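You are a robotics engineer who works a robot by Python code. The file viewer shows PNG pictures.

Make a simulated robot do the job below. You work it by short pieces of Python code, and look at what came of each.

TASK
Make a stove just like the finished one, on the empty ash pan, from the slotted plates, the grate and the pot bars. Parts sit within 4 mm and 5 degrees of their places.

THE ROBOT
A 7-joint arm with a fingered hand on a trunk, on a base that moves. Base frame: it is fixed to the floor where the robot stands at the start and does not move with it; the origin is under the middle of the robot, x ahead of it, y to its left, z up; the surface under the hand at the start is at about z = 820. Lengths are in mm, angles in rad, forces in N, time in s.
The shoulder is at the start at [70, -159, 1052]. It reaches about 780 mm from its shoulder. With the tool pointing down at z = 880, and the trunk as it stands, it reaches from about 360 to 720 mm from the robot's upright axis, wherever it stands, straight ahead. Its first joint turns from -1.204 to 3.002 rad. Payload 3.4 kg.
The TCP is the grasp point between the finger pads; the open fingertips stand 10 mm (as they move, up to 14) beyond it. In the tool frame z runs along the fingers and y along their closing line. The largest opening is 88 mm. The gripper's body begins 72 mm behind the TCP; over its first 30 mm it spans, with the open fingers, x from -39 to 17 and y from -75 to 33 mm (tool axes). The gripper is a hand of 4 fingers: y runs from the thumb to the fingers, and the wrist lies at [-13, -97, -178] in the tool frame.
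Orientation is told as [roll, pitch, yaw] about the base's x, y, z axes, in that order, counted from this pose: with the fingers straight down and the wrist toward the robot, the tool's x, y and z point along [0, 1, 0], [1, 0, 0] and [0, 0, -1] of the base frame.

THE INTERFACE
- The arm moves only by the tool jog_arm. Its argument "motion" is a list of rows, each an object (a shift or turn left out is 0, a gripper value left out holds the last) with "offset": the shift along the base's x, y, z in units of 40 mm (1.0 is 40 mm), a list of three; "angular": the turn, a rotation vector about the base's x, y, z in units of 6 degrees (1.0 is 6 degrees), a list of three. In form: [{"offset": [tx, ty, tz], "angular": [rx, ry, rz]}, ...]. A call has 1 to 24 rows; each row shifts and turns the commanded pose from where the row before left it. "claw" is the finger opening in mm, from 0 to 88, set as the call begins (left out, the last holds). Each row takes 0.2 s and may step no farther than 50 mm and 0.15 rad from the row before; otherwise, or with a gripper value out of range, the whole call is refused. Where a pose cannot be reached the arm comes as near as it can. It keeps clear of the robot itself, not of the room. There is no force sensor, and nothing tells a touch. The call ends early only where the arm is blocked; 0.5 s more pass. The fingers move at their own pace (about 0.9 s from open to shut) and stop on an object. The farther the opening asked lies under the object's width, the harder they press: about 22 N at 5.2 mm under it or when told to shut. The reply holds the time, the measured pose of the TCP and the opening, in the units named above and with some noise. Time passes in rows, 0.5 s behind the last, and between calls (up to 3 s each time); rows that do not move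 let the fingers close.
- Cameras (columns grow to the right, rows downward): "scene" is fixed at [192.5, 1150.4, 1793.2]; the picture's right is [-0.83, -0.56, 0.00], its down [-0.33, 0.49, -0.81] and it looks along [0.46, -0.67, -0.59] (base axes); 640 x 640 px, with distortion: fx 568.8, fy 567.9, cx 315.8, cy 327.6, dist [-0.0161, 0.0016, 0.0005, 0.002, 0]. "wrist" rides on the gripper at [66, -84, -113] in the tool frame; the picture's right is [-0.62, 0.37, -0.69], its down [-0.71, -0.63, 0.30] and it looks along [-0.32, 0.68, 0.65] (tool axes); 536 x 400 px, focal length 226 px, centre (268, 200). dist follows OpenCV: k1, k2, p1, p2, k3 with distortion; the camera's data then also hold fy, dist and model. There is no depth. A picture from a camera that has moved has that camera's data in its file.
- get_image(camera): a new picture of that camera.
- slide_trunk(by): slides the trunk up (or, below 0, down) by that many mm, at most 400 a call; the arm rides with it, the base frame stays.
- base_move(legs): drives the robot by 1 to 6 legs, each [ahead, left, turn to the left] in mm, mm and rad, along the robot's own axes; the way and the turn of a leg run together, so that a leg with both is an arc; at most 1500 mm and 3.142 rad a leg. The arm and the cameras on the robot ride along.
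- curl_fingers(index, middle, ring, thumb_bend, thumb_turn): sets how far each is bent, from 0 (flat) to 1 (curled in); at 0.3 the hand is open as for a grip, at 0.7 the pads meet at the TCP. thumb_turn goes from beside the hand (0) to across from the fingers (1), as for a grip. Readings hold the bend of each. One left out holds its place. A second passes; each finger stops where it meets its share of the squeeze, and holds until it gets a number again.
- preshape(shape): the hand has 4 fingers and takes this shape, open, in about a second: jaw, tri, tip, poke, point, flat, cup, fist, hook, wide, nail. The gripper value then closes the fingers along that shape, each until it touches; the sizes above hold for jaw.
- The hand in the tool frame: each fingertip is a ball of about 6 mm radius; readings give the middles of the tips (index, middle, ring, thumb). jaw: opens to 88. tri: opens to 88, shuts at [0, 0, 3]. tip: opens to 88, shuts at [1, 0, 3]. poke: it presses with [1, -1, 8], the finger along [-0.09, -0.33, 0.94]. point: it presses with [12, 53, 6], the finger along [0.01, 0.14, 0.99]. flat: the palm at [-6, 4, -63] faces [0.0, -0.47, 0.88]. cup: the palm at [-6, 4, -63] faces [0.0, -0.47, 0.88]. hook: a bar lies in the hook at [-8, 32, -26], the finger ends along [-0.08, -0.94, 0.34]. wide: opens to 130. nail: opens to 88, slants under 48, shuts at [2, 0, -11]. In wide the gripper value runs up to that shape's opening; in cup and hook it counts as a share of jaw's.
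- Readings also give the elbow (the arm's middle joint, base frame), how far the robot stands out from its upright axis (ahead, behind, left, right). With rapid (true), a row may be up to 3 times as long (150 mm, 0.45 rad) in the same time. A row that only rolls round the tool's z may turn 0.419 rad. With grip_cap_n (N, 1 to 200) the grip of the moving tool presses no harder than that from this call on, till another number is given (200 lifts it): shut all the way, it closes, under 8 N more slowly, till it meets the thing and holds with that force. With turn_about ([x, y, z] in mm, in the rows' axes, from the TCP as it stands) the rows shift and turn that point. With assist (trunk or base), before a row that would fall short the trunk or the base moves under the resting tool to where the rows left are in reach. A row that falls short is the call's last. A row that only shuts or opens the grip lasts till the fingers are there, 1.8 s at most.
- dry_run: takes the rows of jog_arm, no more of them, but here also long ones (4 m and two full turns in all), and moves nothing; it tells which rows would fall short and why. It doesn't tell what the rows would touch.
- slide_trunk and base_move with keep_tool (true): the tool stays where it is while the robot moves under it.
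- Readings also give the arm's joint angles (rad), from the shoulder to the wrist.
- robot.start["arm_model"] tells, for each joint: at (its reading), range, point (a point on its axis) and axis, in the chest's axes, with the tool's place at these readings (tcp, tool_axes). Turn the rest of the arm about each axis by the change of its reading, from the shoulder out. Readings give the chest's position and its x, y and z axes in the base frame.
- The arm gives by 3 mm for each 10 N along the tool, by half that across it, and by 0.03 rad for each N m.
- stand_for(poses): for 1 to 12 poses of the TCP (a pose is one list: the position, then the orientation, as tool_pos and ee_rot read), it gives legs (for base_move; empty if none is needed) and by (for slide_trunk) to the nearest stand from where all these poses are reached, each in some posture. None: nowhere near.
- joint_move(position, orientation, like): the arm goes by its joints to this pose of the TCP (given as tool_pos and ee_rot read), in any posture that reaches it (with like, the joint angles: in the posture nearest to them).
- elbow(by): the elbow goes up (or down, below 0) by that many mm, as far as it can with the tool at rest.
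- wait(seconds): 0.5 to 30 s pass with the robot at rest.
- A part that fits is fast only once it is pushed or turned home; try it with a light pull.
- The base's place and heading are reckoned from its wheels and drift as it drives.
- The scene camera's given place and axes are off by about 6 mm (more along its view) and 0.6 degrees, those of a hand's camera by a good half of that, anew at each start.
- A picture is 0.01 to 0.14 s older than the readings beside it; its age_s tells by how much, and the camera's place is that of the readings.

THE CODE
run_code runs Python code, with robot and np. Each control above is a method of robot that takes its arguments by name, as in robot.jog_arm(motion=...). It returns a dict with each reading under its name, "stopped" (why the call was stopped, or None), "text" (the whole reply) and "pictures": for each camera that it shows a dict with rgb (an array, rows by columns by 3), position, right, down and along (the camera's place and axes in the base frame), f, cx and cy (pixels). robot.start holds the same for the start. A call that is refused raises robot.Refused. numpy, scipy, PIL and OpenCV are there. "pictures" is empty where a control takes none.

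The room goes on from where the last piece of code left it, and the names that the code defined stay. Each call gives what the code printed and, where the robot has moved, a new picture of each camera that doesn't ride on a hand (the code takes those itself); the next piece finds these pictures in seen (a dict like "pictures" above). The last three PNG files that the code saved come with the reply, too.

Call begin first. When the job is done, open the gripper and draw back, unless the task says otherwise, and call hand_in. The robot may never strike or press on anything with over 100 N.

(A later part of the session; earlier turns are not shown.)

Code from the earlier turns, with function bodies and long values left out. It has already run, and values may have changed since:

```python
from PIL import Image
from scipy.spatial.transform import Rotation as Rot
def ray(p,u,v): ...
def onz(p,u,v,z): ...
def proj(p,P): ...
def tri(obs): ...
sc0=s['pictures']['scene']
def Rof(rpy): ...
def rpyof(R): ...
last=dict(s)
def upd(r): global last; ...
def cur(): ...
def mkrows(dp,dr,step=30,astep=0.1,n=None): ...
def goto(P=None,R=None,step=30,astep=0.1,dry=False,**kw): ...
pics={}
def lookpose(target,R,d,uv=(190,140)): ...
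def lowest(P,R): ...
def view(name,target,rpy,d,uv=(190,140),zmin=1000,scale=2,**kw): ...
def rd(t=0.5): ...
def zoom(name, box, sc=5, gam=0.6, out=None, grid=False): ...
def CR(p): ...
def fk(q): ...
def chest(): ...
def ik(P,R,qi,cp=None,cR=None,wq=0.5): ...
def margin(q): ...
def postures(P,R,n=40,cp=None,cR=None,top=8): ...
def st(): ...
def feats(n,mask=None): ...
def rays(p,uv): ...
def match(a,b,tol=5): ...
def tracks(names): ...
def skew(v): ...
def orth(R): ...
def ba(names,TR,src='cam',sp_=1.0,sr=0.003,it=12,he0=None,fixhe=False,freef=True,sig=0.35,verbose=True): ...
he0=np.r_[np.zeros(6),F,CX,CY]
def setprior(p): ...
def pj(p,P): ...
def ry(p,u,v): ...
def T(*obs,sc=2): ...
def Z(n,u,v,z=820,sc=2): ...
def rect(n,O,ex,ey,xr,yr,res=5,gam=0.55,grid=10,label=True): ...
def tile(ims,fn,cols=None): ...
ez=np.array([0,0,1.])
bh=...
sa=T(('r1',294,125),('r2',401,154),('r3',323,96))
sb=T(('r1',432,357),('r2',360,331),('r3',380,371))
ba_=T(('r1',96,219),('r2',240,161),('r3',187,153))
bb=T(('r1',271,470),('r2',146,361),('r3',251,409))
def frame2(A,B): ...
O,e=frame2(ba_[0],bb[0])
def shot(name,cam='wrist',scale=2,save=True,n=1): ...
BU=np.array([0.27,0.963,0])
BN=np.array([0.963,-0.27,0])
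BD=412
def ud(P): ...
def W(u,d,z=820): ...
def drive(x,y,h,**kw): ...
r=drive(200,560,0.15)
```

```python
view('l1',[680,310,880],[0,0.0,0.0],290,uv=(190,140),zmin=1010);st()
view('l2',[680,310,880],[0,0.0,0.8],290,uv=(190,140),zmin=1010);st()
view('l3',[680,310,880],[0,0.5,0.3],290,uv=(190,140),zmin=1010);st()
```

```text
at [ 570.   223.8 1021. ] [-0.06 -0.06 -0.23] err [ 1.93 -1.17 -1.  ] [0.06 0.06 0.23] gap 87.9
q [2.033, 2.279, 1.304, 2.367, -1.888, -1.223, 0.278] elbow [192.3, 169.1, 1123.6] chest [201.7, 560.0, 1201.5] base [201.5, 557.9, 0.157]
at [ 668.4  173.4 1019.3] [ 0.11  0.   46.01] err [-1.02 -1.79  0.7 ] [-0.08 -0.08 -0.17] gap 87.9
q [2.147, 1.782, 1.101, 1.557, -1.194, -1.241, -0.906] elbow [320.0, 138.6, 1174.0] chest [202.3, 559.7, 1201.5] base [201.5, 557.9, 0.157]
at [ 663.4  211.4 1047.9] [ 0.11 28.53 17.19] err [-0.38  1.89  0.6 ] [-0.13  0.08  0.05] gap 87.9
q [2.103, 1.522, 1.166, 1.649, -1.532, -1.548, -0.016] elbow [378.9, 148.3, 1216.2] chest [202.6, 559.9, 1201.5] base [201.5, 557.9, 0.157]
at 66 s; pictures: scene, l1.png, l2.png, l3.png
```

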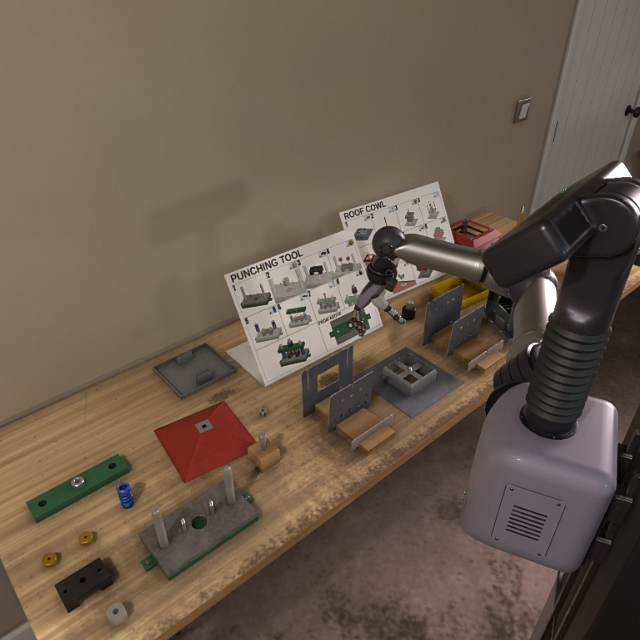

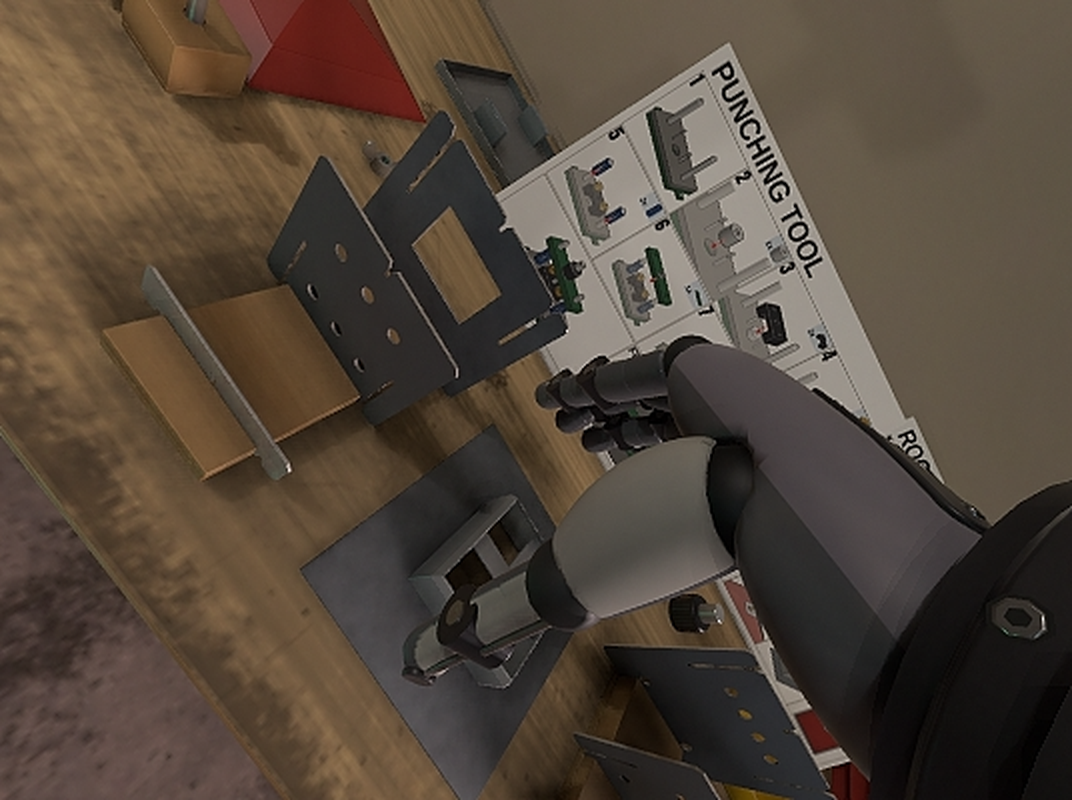

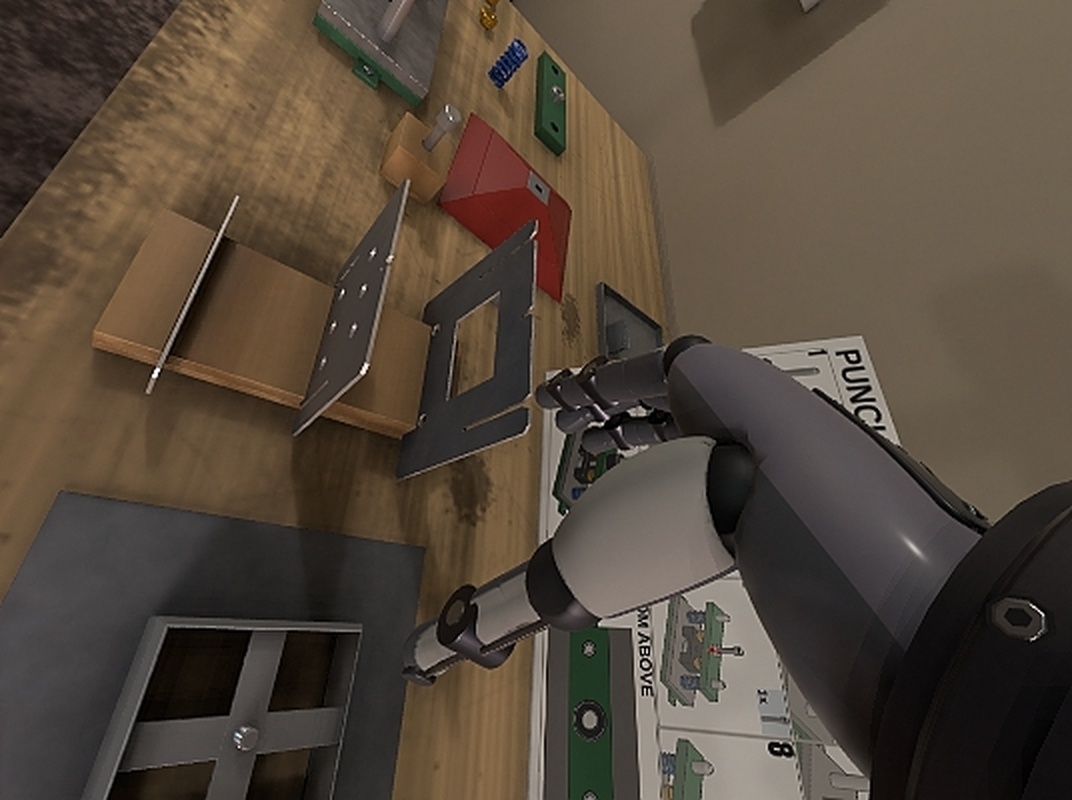

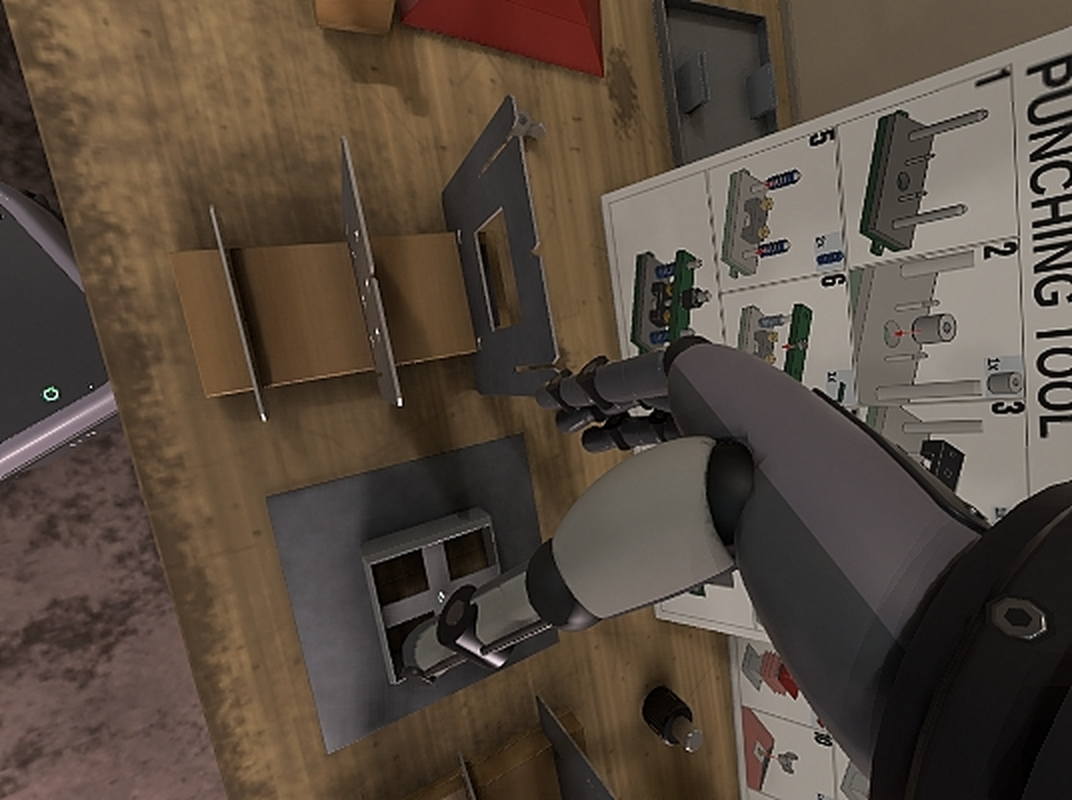

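```python
def refine(names,verbose=True,fixhe=True,TR=None):
    TR=TR or tracks(names)
    for n in names: setprior(pics[n])
    tmp={n:dict(pics[n]) for n in names}
    for n in names:
        p=pics[n];p['position']=p['C'];p['right'],p['down'],p['along']=p['R'].T
    B=ba(names,TR,'cam',he0=he0,freef=False,fixhe=fixhe,sp_=0.5,sr=0.0013,verbose=verbose)
    for i,n in enumerate(names):
        for k in('position','right','down','along'): pics[n][k]=tmp[n][k]
        pics[n]['C']=B['C'][i];pics[n]['R']=B['R'][i]
    return B
B=refine(['l0','l1','l2','l3'])
for nm,o in dict(cardTL=[('l1',728,43),('l2',862,336)],cardBL=[('l3',601,196),('l0',527,537),('l2',548,388)],panFL=[('l1',437,61),('l2',600,283)],panBL=[('l1',511,73),('l2',660,326),('l3',765,18)],
  win1=[('l1',450,207),('l2',499,292),('l3',503,207)],win2=[('l1',501,293),('l2',495,376),('l3',511,325)],sideA=[('l1',323,156),('l2',408,181),('l3',343,138)],sideB=[('l1',457,374),('l2',366,367),('l3',399,402)],
  barA=[('l1',149,266),('l2',238,198),('l3',213,207)],barB=[('l1',289,467),('l2',155,374),('l3',264,416)]).items():
    X,e=T(*o);print(nm,X,e,ud(X))
print(ud(Z('l0',50,300)),ud(Z('l3',100,380)),ud(Z('l0',610,250)),ud(Z('l3',790,60)))
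print(T(('r1',751,68),('r2',886,375)),T(('r2',759,56),('s4',776,56)),T(('r2',845,301),('s4',836,224)))
```

```text
median px 0.09291557396833229 he [-0. -0. -0.] [-0. -0.  0.] intr [225.75 267.5  199.5 ] sd [0. 0. 0.]
   l0 [-0.05 -0.35  0.65] [-0.04  0.01 -0.  ]
   l1 [ 0.26  0.02 -0.19] [ 0.   -0.05  0.04]
   l2 [-0.2  -0.31 -0.06] [0.02 0.05 0.01]
   l3 [-0.01  0.63 -0.39] [-0.03  0.   -0.05]
cardTL [1067.51  276.68 1085.13] [0.4, 0.4] [554.67 541.3 ]
cardBL [936.66 315.44 809.08] [4.3, 1.1, 3.0] [556.67 404.84]
panFL [1075.34  475.99  825.13] [0.2, 0.2] [748.72 495.04]
panBL [1207.5  431.   835.3] [0.5, 0.3, 0.7] [741.08 634.45]
win1 [764.34 319.93 933.15] [0.2, 0.2, 0.2] [514.46 237.68]
win2 [738.9 255.2 939.2] [1.0, 3.2, 2.9] [445.26 230.66]
sideA [694.93 373.4  940.97] [0.4, 0.7, 0.7] [547.22 156.4 ]
sideB [658.33 246.11 943.13] [0.7, 0.8, 0.2] [414.75 155.52]
barA [627.12 391.34 854.9 ] [0.5, 0.2, 0.2] [546.18  86.26]
barB [592.13 267.38 856.58] [0.5, 0.8, 0.4] [417.36  86.03]
[800.19   6.15] [457.15   2.37] [998.72 692.47] [712.06 694.4 ]
(array([1010.97, -197.52, 1085.64]), [0.0, 0.0]) (array([1068.47,  279.79, 1083.89]), [0.1, 0.1]) (array([ 929.84, -134.1 , 1084.09]), [0.7, 0.6])
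at 66 s; pictures: none, as the robot has not moved
```

```python
HB=np.arctan2(BN[1],BN[0])
def Rb(yaw=0,roll=0,pitch=0):
    # yaw relative to bench normal; roll about tool y, pitch about tool x (degrees)
    return Rof([0,0,HB+np.radians(yaw)])@Rot.from_euler('y',roll,degrees=True).as_matrix()@Rot.from_euler('x',pitch,degrees=True).as_matrix()
def stand(u,d,h,z=1201):
    return W(u,d,z),Rot.from_euler('z',HB+np.radians(h)).as_matrix()
tests={'far':(W(663,615,950),Rb(0)),'farHi':(W(663,615,1010),Rb(0)),'near':(W(663,515,950),Rb(0)),'sideR_A':(W(602,565,950),Rb(-90)),'sideR_A_hi':(W(602,565,1085),Rb(-90)),'sideR_A30':(W(602,565,950),Rb(-90,30)),'sideR_A30hi':(W(602,565,1085),Rb(-90,30)),'sideL_B':(W(724,565,950),Rb(90)),'grate':(W(663,565,860),Rb(0))}
print(Rb(-90,30)[:,2],BN)
for S in [(800,-90,0),(850,-90,25),(900,-70,0)]:
    cp,cR=stand(*S);print(S)
    for k,(P,R) in tests.items():
        best=None
        for qi in ([1.8,0.8,1.2,1.2,-1.8,-1.1,0.8],[1.8,0.5,1.2,1.0,-2.3,-1.1,2.3],[1.8,0.2,0.3,1.0,-1.8,-1.1,2.3],[1.8,.6,1.14,1.,-0.77,-1.17,-1.37]):
            q,e,el=ik(P,R,qi,cp,cR)
            if best is None or (e<0.5,margin(q))>(best[1]<0.5,margin(best[0])): best=(q,e,el)
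        print('  ',k,best[0],round(best[1],1),round(margin(best[0]),2),ud(best[2]),best[2][2].round())
```

```text
[ 0.48 -0.13 -0.87] [ 0.96 -0.27  0.  ]
(800, -90, 0)
   far [ 1.52  0.42  1.36  0.86 -1.81 -0.8   0.61] 0.0 0.82 [554.88 246.31] 1183.0
   farHi [ 1.62  0.45  1.4   0.91 -1.78 -0.92  0.59] 0.0 0.85 [547.5  244.26] 1210.0
   near [ 1.81  0.7   1.    1.57 -2.02 -0.78  1.16] 0.0 0.84 [480.97 206.62] 1240.0
   sideR_A [ 1.46  0.    1.38  0.2  -2.04 -1.56  1.82] 3.9 0.17 [669.68 257.31] 1166.0
   sideR_A_hi [ 1.69  0.    1.4   0.2  -2.03 -1.75  1.68] 2.9 0.17 [669.84 258.  ] 1231.0
   sideR_A30 [ 1.55  0.49  1.25  1.23 -2.28 -1.45  2.66] 0.0 0.34 [534.41 238.89] 1186.0
   sideR_A30hi [ 1.85  0.52  1.22  1.3  -2.08 -1.58  2.52] 0.0 0.43 [527.44 228.93] 1263.0
   sideL_B [ 1.55  0.03  0.08  0.2  -2.56  1.34  1.41] 19.6 0.16 [635.63 258.7 ] 1167.0
   grate [ 1.53  0.49  1.03  1.12 -1.97 -0.59  1.03] 0.0 0.89 [533.   237.49] 1176.0
(850, -90, 25)
   far [ 1.77  1.23  1.05  1.29 -1.82 -0.72  0.68] 0.0 1.04 [554.14 253.55] 1210.0
   farHi [ 1.91  1.26  1.07  1.32 -1.79 -0.87  0.61] 0.0 1.05 [547.05 246.12] 1225.0
   near [ 1.75  1.59  1.16  1.83 -2.14 -0.89  0.92] 0.0 0.69 [492.85 179.72] 1194.0
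   sideR_A [ 2.01  0.79  0.33  1.09 -1.4  -1.29  2.13] 0.0 0.72 [645.08 298.21] 1264.0
   sideR_A_hi [ 2.33  0.78  0.29  1.1  -1.39 -1.52  1.97] 0.0 0.49 [634.88 272.34] 1323.0
   sideR_A30 [ 1.64  1.31  1.16  1.6  -2.37 -1.43  2.68] 0.0 0.32 [539.14 239.91] 1197.0
   sideR_A30hi [ 1.96  1.36  1.22  1.66 -2.29 -1.68  2.41] 0.0 0.33 [527.93 226.85] 1224.0
   sideL_B [ 1.59  0.99  1.17  0.74 -0.6  -1.28 -1.61] 0.0 0.71 [612.23 291.87] 1193.0
   grate [ 2.08  0.76 -0.1   1.45  0.24  0.12 -0.62] 0.0 0.89 [640.32 293.93] 1274.0
(900, -70, 0)
   far [ 1.52  0.67  1.37  0.98 -1.74 -0.76  0.44] 0.0 0.94 [591.59 236.43] 1185.0
   farHi [ 1.62  0.69  1.42  1.02 -1.72 -0.88  0.42] 0.0 0.99 [585.41 232.82] 1209.0
   near [ 1.84  0.97  0.97  1.63 -1.97 -0.7   0.91] 0.0 0.89 [524.71 174.77] 1233.0
   sideR_A [ 1.71  0.28  0.62  0.66 -1.37 -1.34  1.91] 0.0 0.63 [680.37 273.53] 1217.0
   sideR_A_hi [ 2.    0.22  0.39  0.69 -1.11 -1.46  1.74] 0.0 0.55 [691.74 260.64] 1293.0
   sideR_A30 [ 1.55  0.77  1.26  1.37 -2.35 -1.36  2.58] 0.0 0.43 [567.07 219.08] 1188.0
   sideR_A30hi [ 1.9   0.79  1.18  1.43 -2.13 -1.49  2.42] 0.0 0.52 [562.08 207.11] 1261.0
   sideL_B [ 1.55  0.2  -0.    0.2  -2.5   1.46  1.27] 13.5 0.16 [687.95 273.4 ] 1167.0
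   grate [ 1.55  0.73  1.    1.2  -1.89 -0.49  0.82] 0.0 0.97 [574.45 224.38] 1182.0
at 66 s; pictures: none, as the robot has not moved
```

```python
goto([650,330,1150],Rb(0));st()
SP=W(850,-100)[:2];print(SP)
Pm=W(850,-330);drive(Pm[0],Pm[1],0.16)
r=drive(SP[0],SP[1],0.16);print(r['text']);print(ud(last['tool_pos']))
shot('p0');
```

```text
at [ 651.   329.9 1151.3] [ -0.23   0.34 -15.53] err [-1.   0.1 -1.3] [ 0.13 -0.39 -0.14] gap 87.9
q [2.295, 1.545, 1.326, 2.257, -1.833, -1.649, 1.066] elbow [370.0, 145.1, 1222.5] chest [202.7, 560.0, 1203.7] base [201.5, 557.9, 0.157]
[529.96 734.31]
q [2.295, 1.546, 1.328, 2.257, -1.833, -1.649, 1.066] elbow [470.9, 388.0, 1221.9] chest [307.3, 803.5, 1203.2] base [307.0, 807.8, 0.155]
tool [753.5, 572.1, 1152.4] [ -0.23   0.34 -16.04]
q [2.295, 1.546, 1.328, 2.257, -1.833, -1.649, 1.066] elbow [696.8, 311.3, 1220.3] chest [531.8, 728.1, 1202.7] base [530.3, 728.6, 0.149]
tool [978.6, 495.1, 1150.3] [ -0.17   0.34 -16.04]
t: 72.8
tool_pos: [978.6, 495.1, 1150.3]
ee_rot: [-0.003, 0.006, -0.28]
finger_gap: 87.9
shape: jaw
bend: [0.3, 0.3, 0.3, 0.3, 0.97]
fingertips: [[4.7, 48.8, 2.5], [-9.0, 50.0, 3.1], [-23.1, 49.6, 0.2], [0.6, -49.7, 0.8]]
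joint angles: [2.295, 1.546, 1.328, 2.257, -1.833, -1.649, 1.066]
elbow: [696.8, 311.3, 1220.3]
trunk travel left (down, up): [-825.0, 15.0]
robot x, y, heading: [530.3, 728.6, 0.149]
stands out: [464.0, 253.0, 257.0, 505.0]
chest position: [531.8, 728.1, 1202.7]
chest axes: [[0.9885, 0.1511, -0.0006], [-0.1511, 0.9885, 0.0021], [0.0009, -0.002, 1.0]]
[741.   396.71]
at 73 s; pictures: scene, p0.png
```

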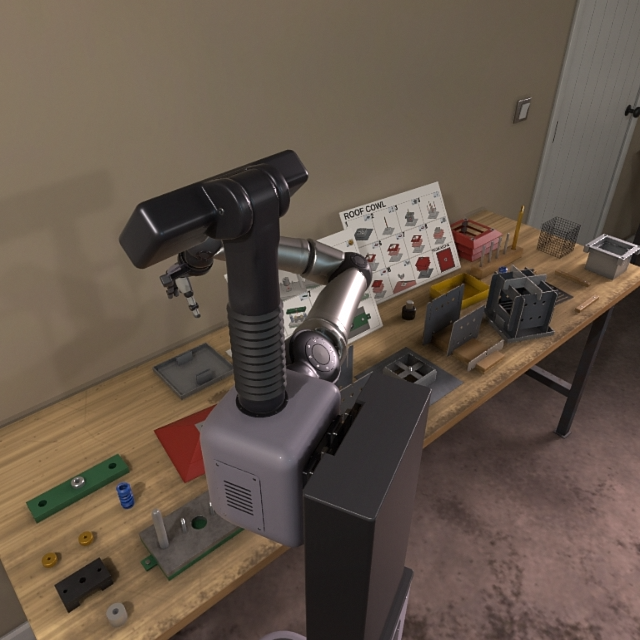

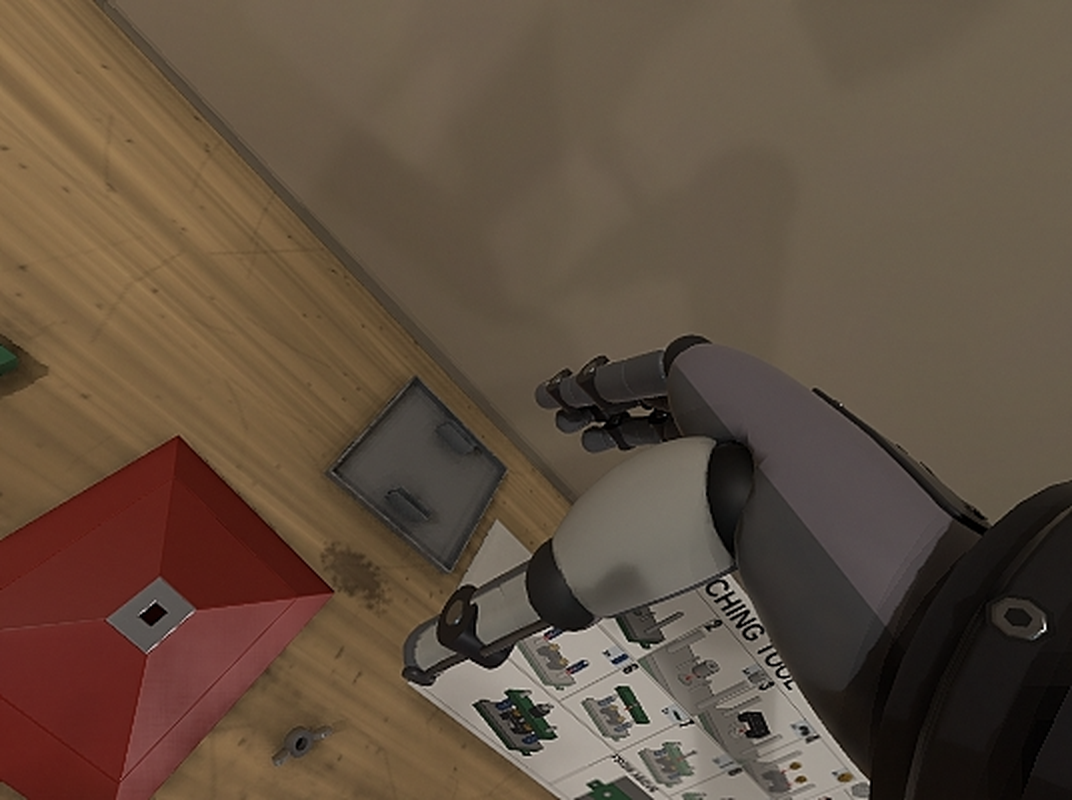

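```python
cardpts=np.array([W(u,405+(541-405)*t,820+265*t) for u in np.arange(130,557,10.)+6 for t in np.linspace(0,1,30)])
def armpts(P,R,el):
    wr=P+R@[-13,-97,-178];o=[]
    for t in np.linspace(0,1,10): o.append((el+(wr-el)*t,48-6*t))
    j7=P+R@[-13,-64,-134]
    o+=[(j7,48),(P+R@[66,-84,-113],30),(P+R@[40,-80,-120],30),(P+R@[-10,-30,-90],36),(P+R@[-10,10,-70],32),(P+R@[-10,35,-50],30),(P+R@[-5,-40,-50],20)]
    g=last['finger_gap']/2+6
    o+=[(P+R@[x,g,z],10) for x in(5,-23) for z in(0,-20)]+[(P+R@[0,-g,z],10) for z in(0,-20)]
    return o
def clear(P,R,el=None):
    if el is None: el=ik(P,R,last['joint angles'])[2]
    o=armpts(np.array(P,float),R,np.array(el))
    return dict(card=round(min(np.linalg.norm(cardpts-c,axis=1).min()-r for c,r in o)),wall=round(min(693-ud(c)[1]-r for c,r in o)),bench=round(min(c[2]-r-820 for c,r in o)))
def go(P,R,minc=15,**kw):
    p0,Rc=cur();rv=Rot.from_matrix(R@Rc.T).as_rotvec();P=np.array(P,float)
    cs=[clear(p0+(P-p0)*t,Rot.from_rotvec(rv*t).as_matrix()@Rc) for t in(0.33,0.67,1)]
    c={k:min(x[k] for x in cs) for k in cs[0]}
    t=goto(P,R,dry=True)
    if min(c['card'],c['wall'])<minc or 'every row' not in t: raise Exception(str(c)+t)
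    r=goto(P,R,**kw);print('   clear',clear(*cur(),last['elbow']),'q',last['joint angles']);return r
go(W(680,520,1000),Rb(0));shot('p1',n=3)
go(W(650,540,900),Rb(0,0,-25));shot('p2',n=3)
go(W(690,520,890),Rb(-45,0,-10));shot('p3',n=3);
```

```text
at [1082.8  402.6 1002.7] [  0.    -0.06 -15.47] err [-1.68  0.6  -2.7 ] [ 0.02  0.06 -0.19] gap 87.9
   clear {'card': 82, 'wall': 106, 'bench': 173} q [2.03, 1.504, 1.023, 1.815, -2.054, -1.019, 0.887]
at [1091.6  370.1  898.1] [  0.06 -24.75 -16.1 ] err [ 0.68 -1.19  1.9 ] [-0.12 -0.22  0.41] gap 88.0
   clear {'card': 50, 'wall': 98, 'bench': 47} q [1.871, 0.152, -0.637, 1.801, -0.229, 1.0, 0.661]
at [1083.8  411.6  889.6] [ -0.06 -10.03 -60.39] err [0.02 1.23 0.4 ] [ 0.05 -0.04 -0.26] gap 88.0
   clear {'card': 91, 'wall': 124, 'bench': 51} q [1.812, -0.314, -0.747, 1.707, 0.658, 0.014, 0.717]
at 84 s; pictures: scene, p1.png, p2.png, p3.png
```

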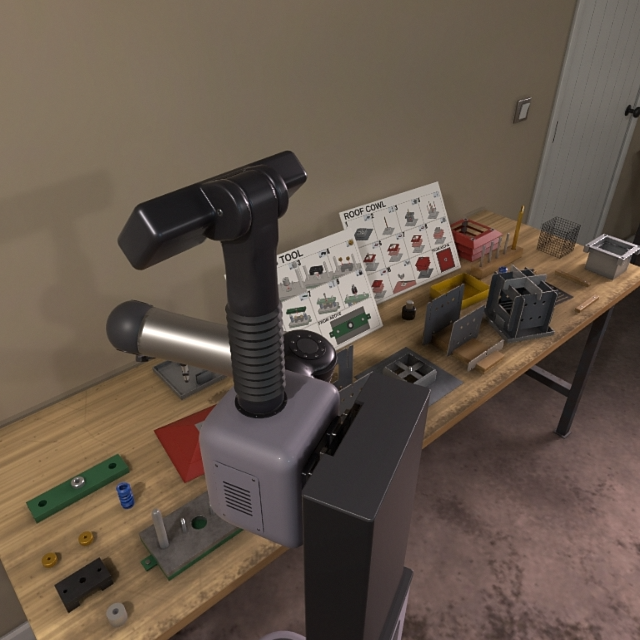

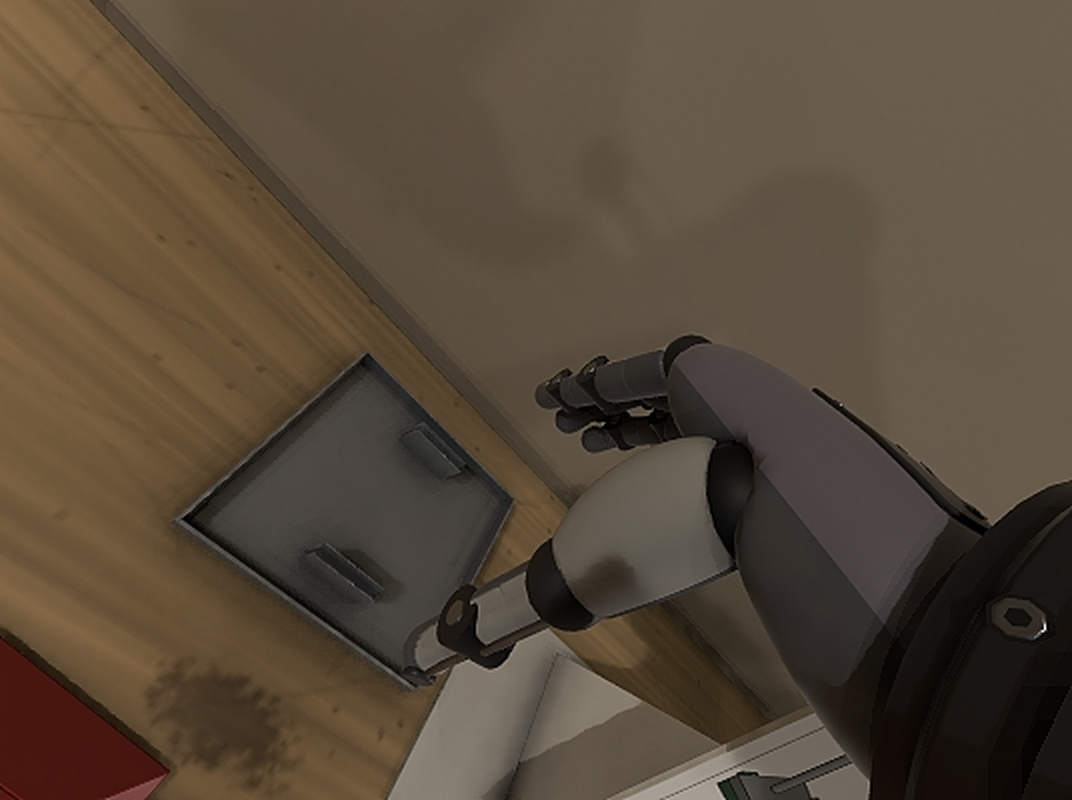

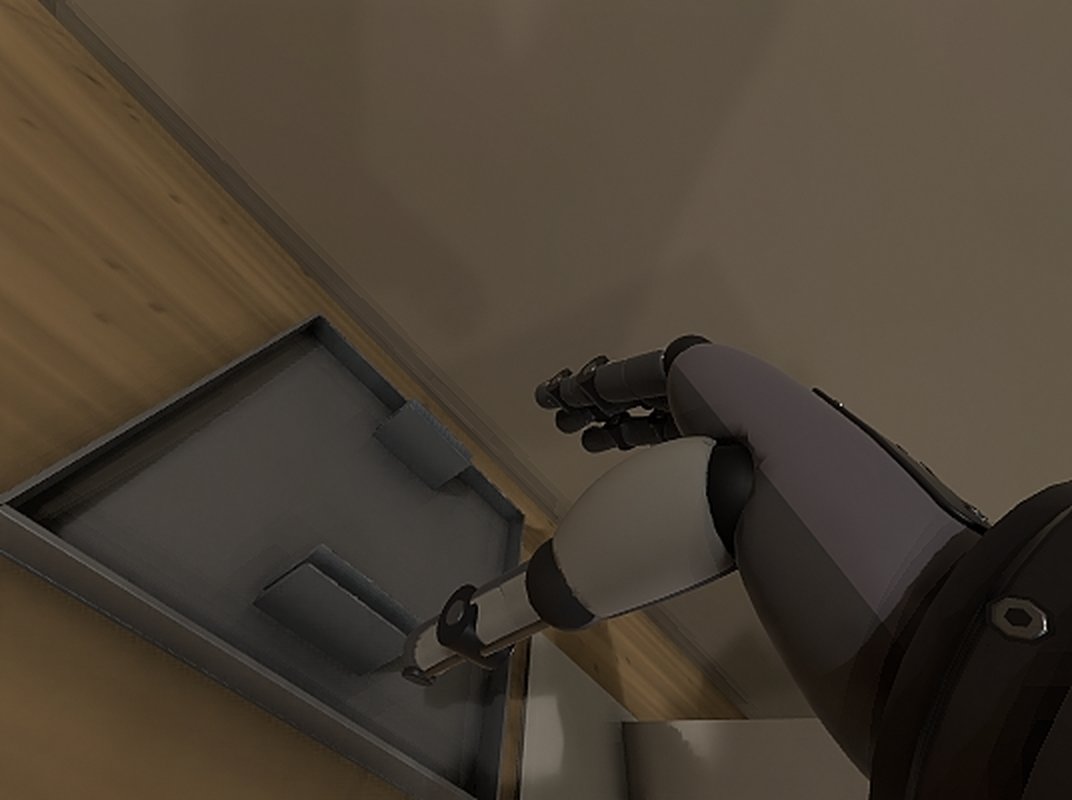

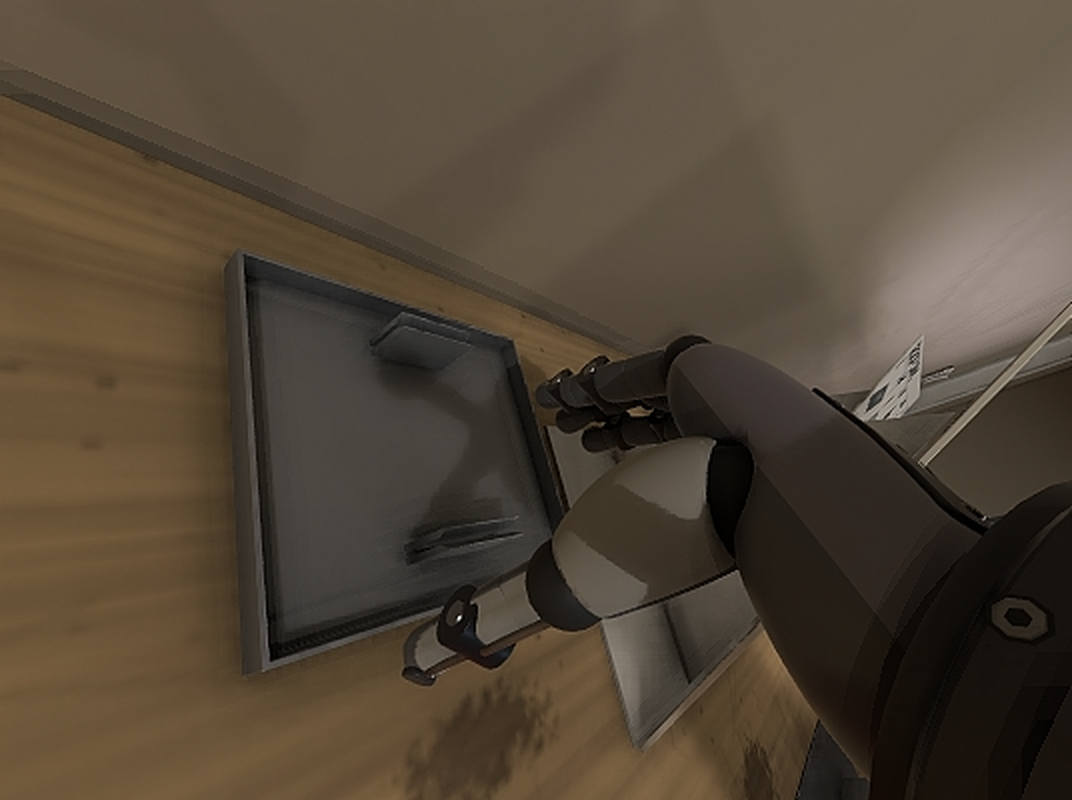

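```python
zoom('p3',(200,230,600,700),4,0.6,'a.png');zoom('p2',(200,290,560,700),5,0.6,'b.png')
c=[T(('p0',327,473),('p1',174,520),('p3',261,671)),T(('p0',416,376),('p1',367,353),('p2',320,316),('p3',240,250)),T(('p0',508,471),('p1',514,500),('p2',523,516),('p3',513,340))]
for x in c: print(x,ud(x[0]))
PO=(c[0][0]+c[2][0])/2;PO[2]=819.7;e=c[2][0]-c[1][0];e[2]=0;px=e/np.linalg.norm(e);py=np.cross(ez,px);print(PO,px,py,np.degrees(np.arctan2(px[1],px[0])))
tile([rect(n,PO+ez*30,px,py,(-100,100),(-100,100),res=3.5) for n in('p0','p1','p2','p3')],'c.png',2)
```

```text
(array([1070.5 ,  471.37,  827.98]), [0.7, 1.6, 0.7]) [742.96 491.63]
(array([1213.2 ,  430.57,  833.18]), [0.2, 0.3, 0.8, 1.6]) [742.2  640.06]
(array([1168.81,  271.9 ,  832.37]), [1.0, 0.5, 1.2, 0.5]) [577.41 640.15]
[1119.66  371.63  819.7 ] [-0.27 -0.96  0.  ] [ 0.96 -0.27  0.  ] -105.63057081742673
at 84 s; pictures: a.png, b.png, c.png
```

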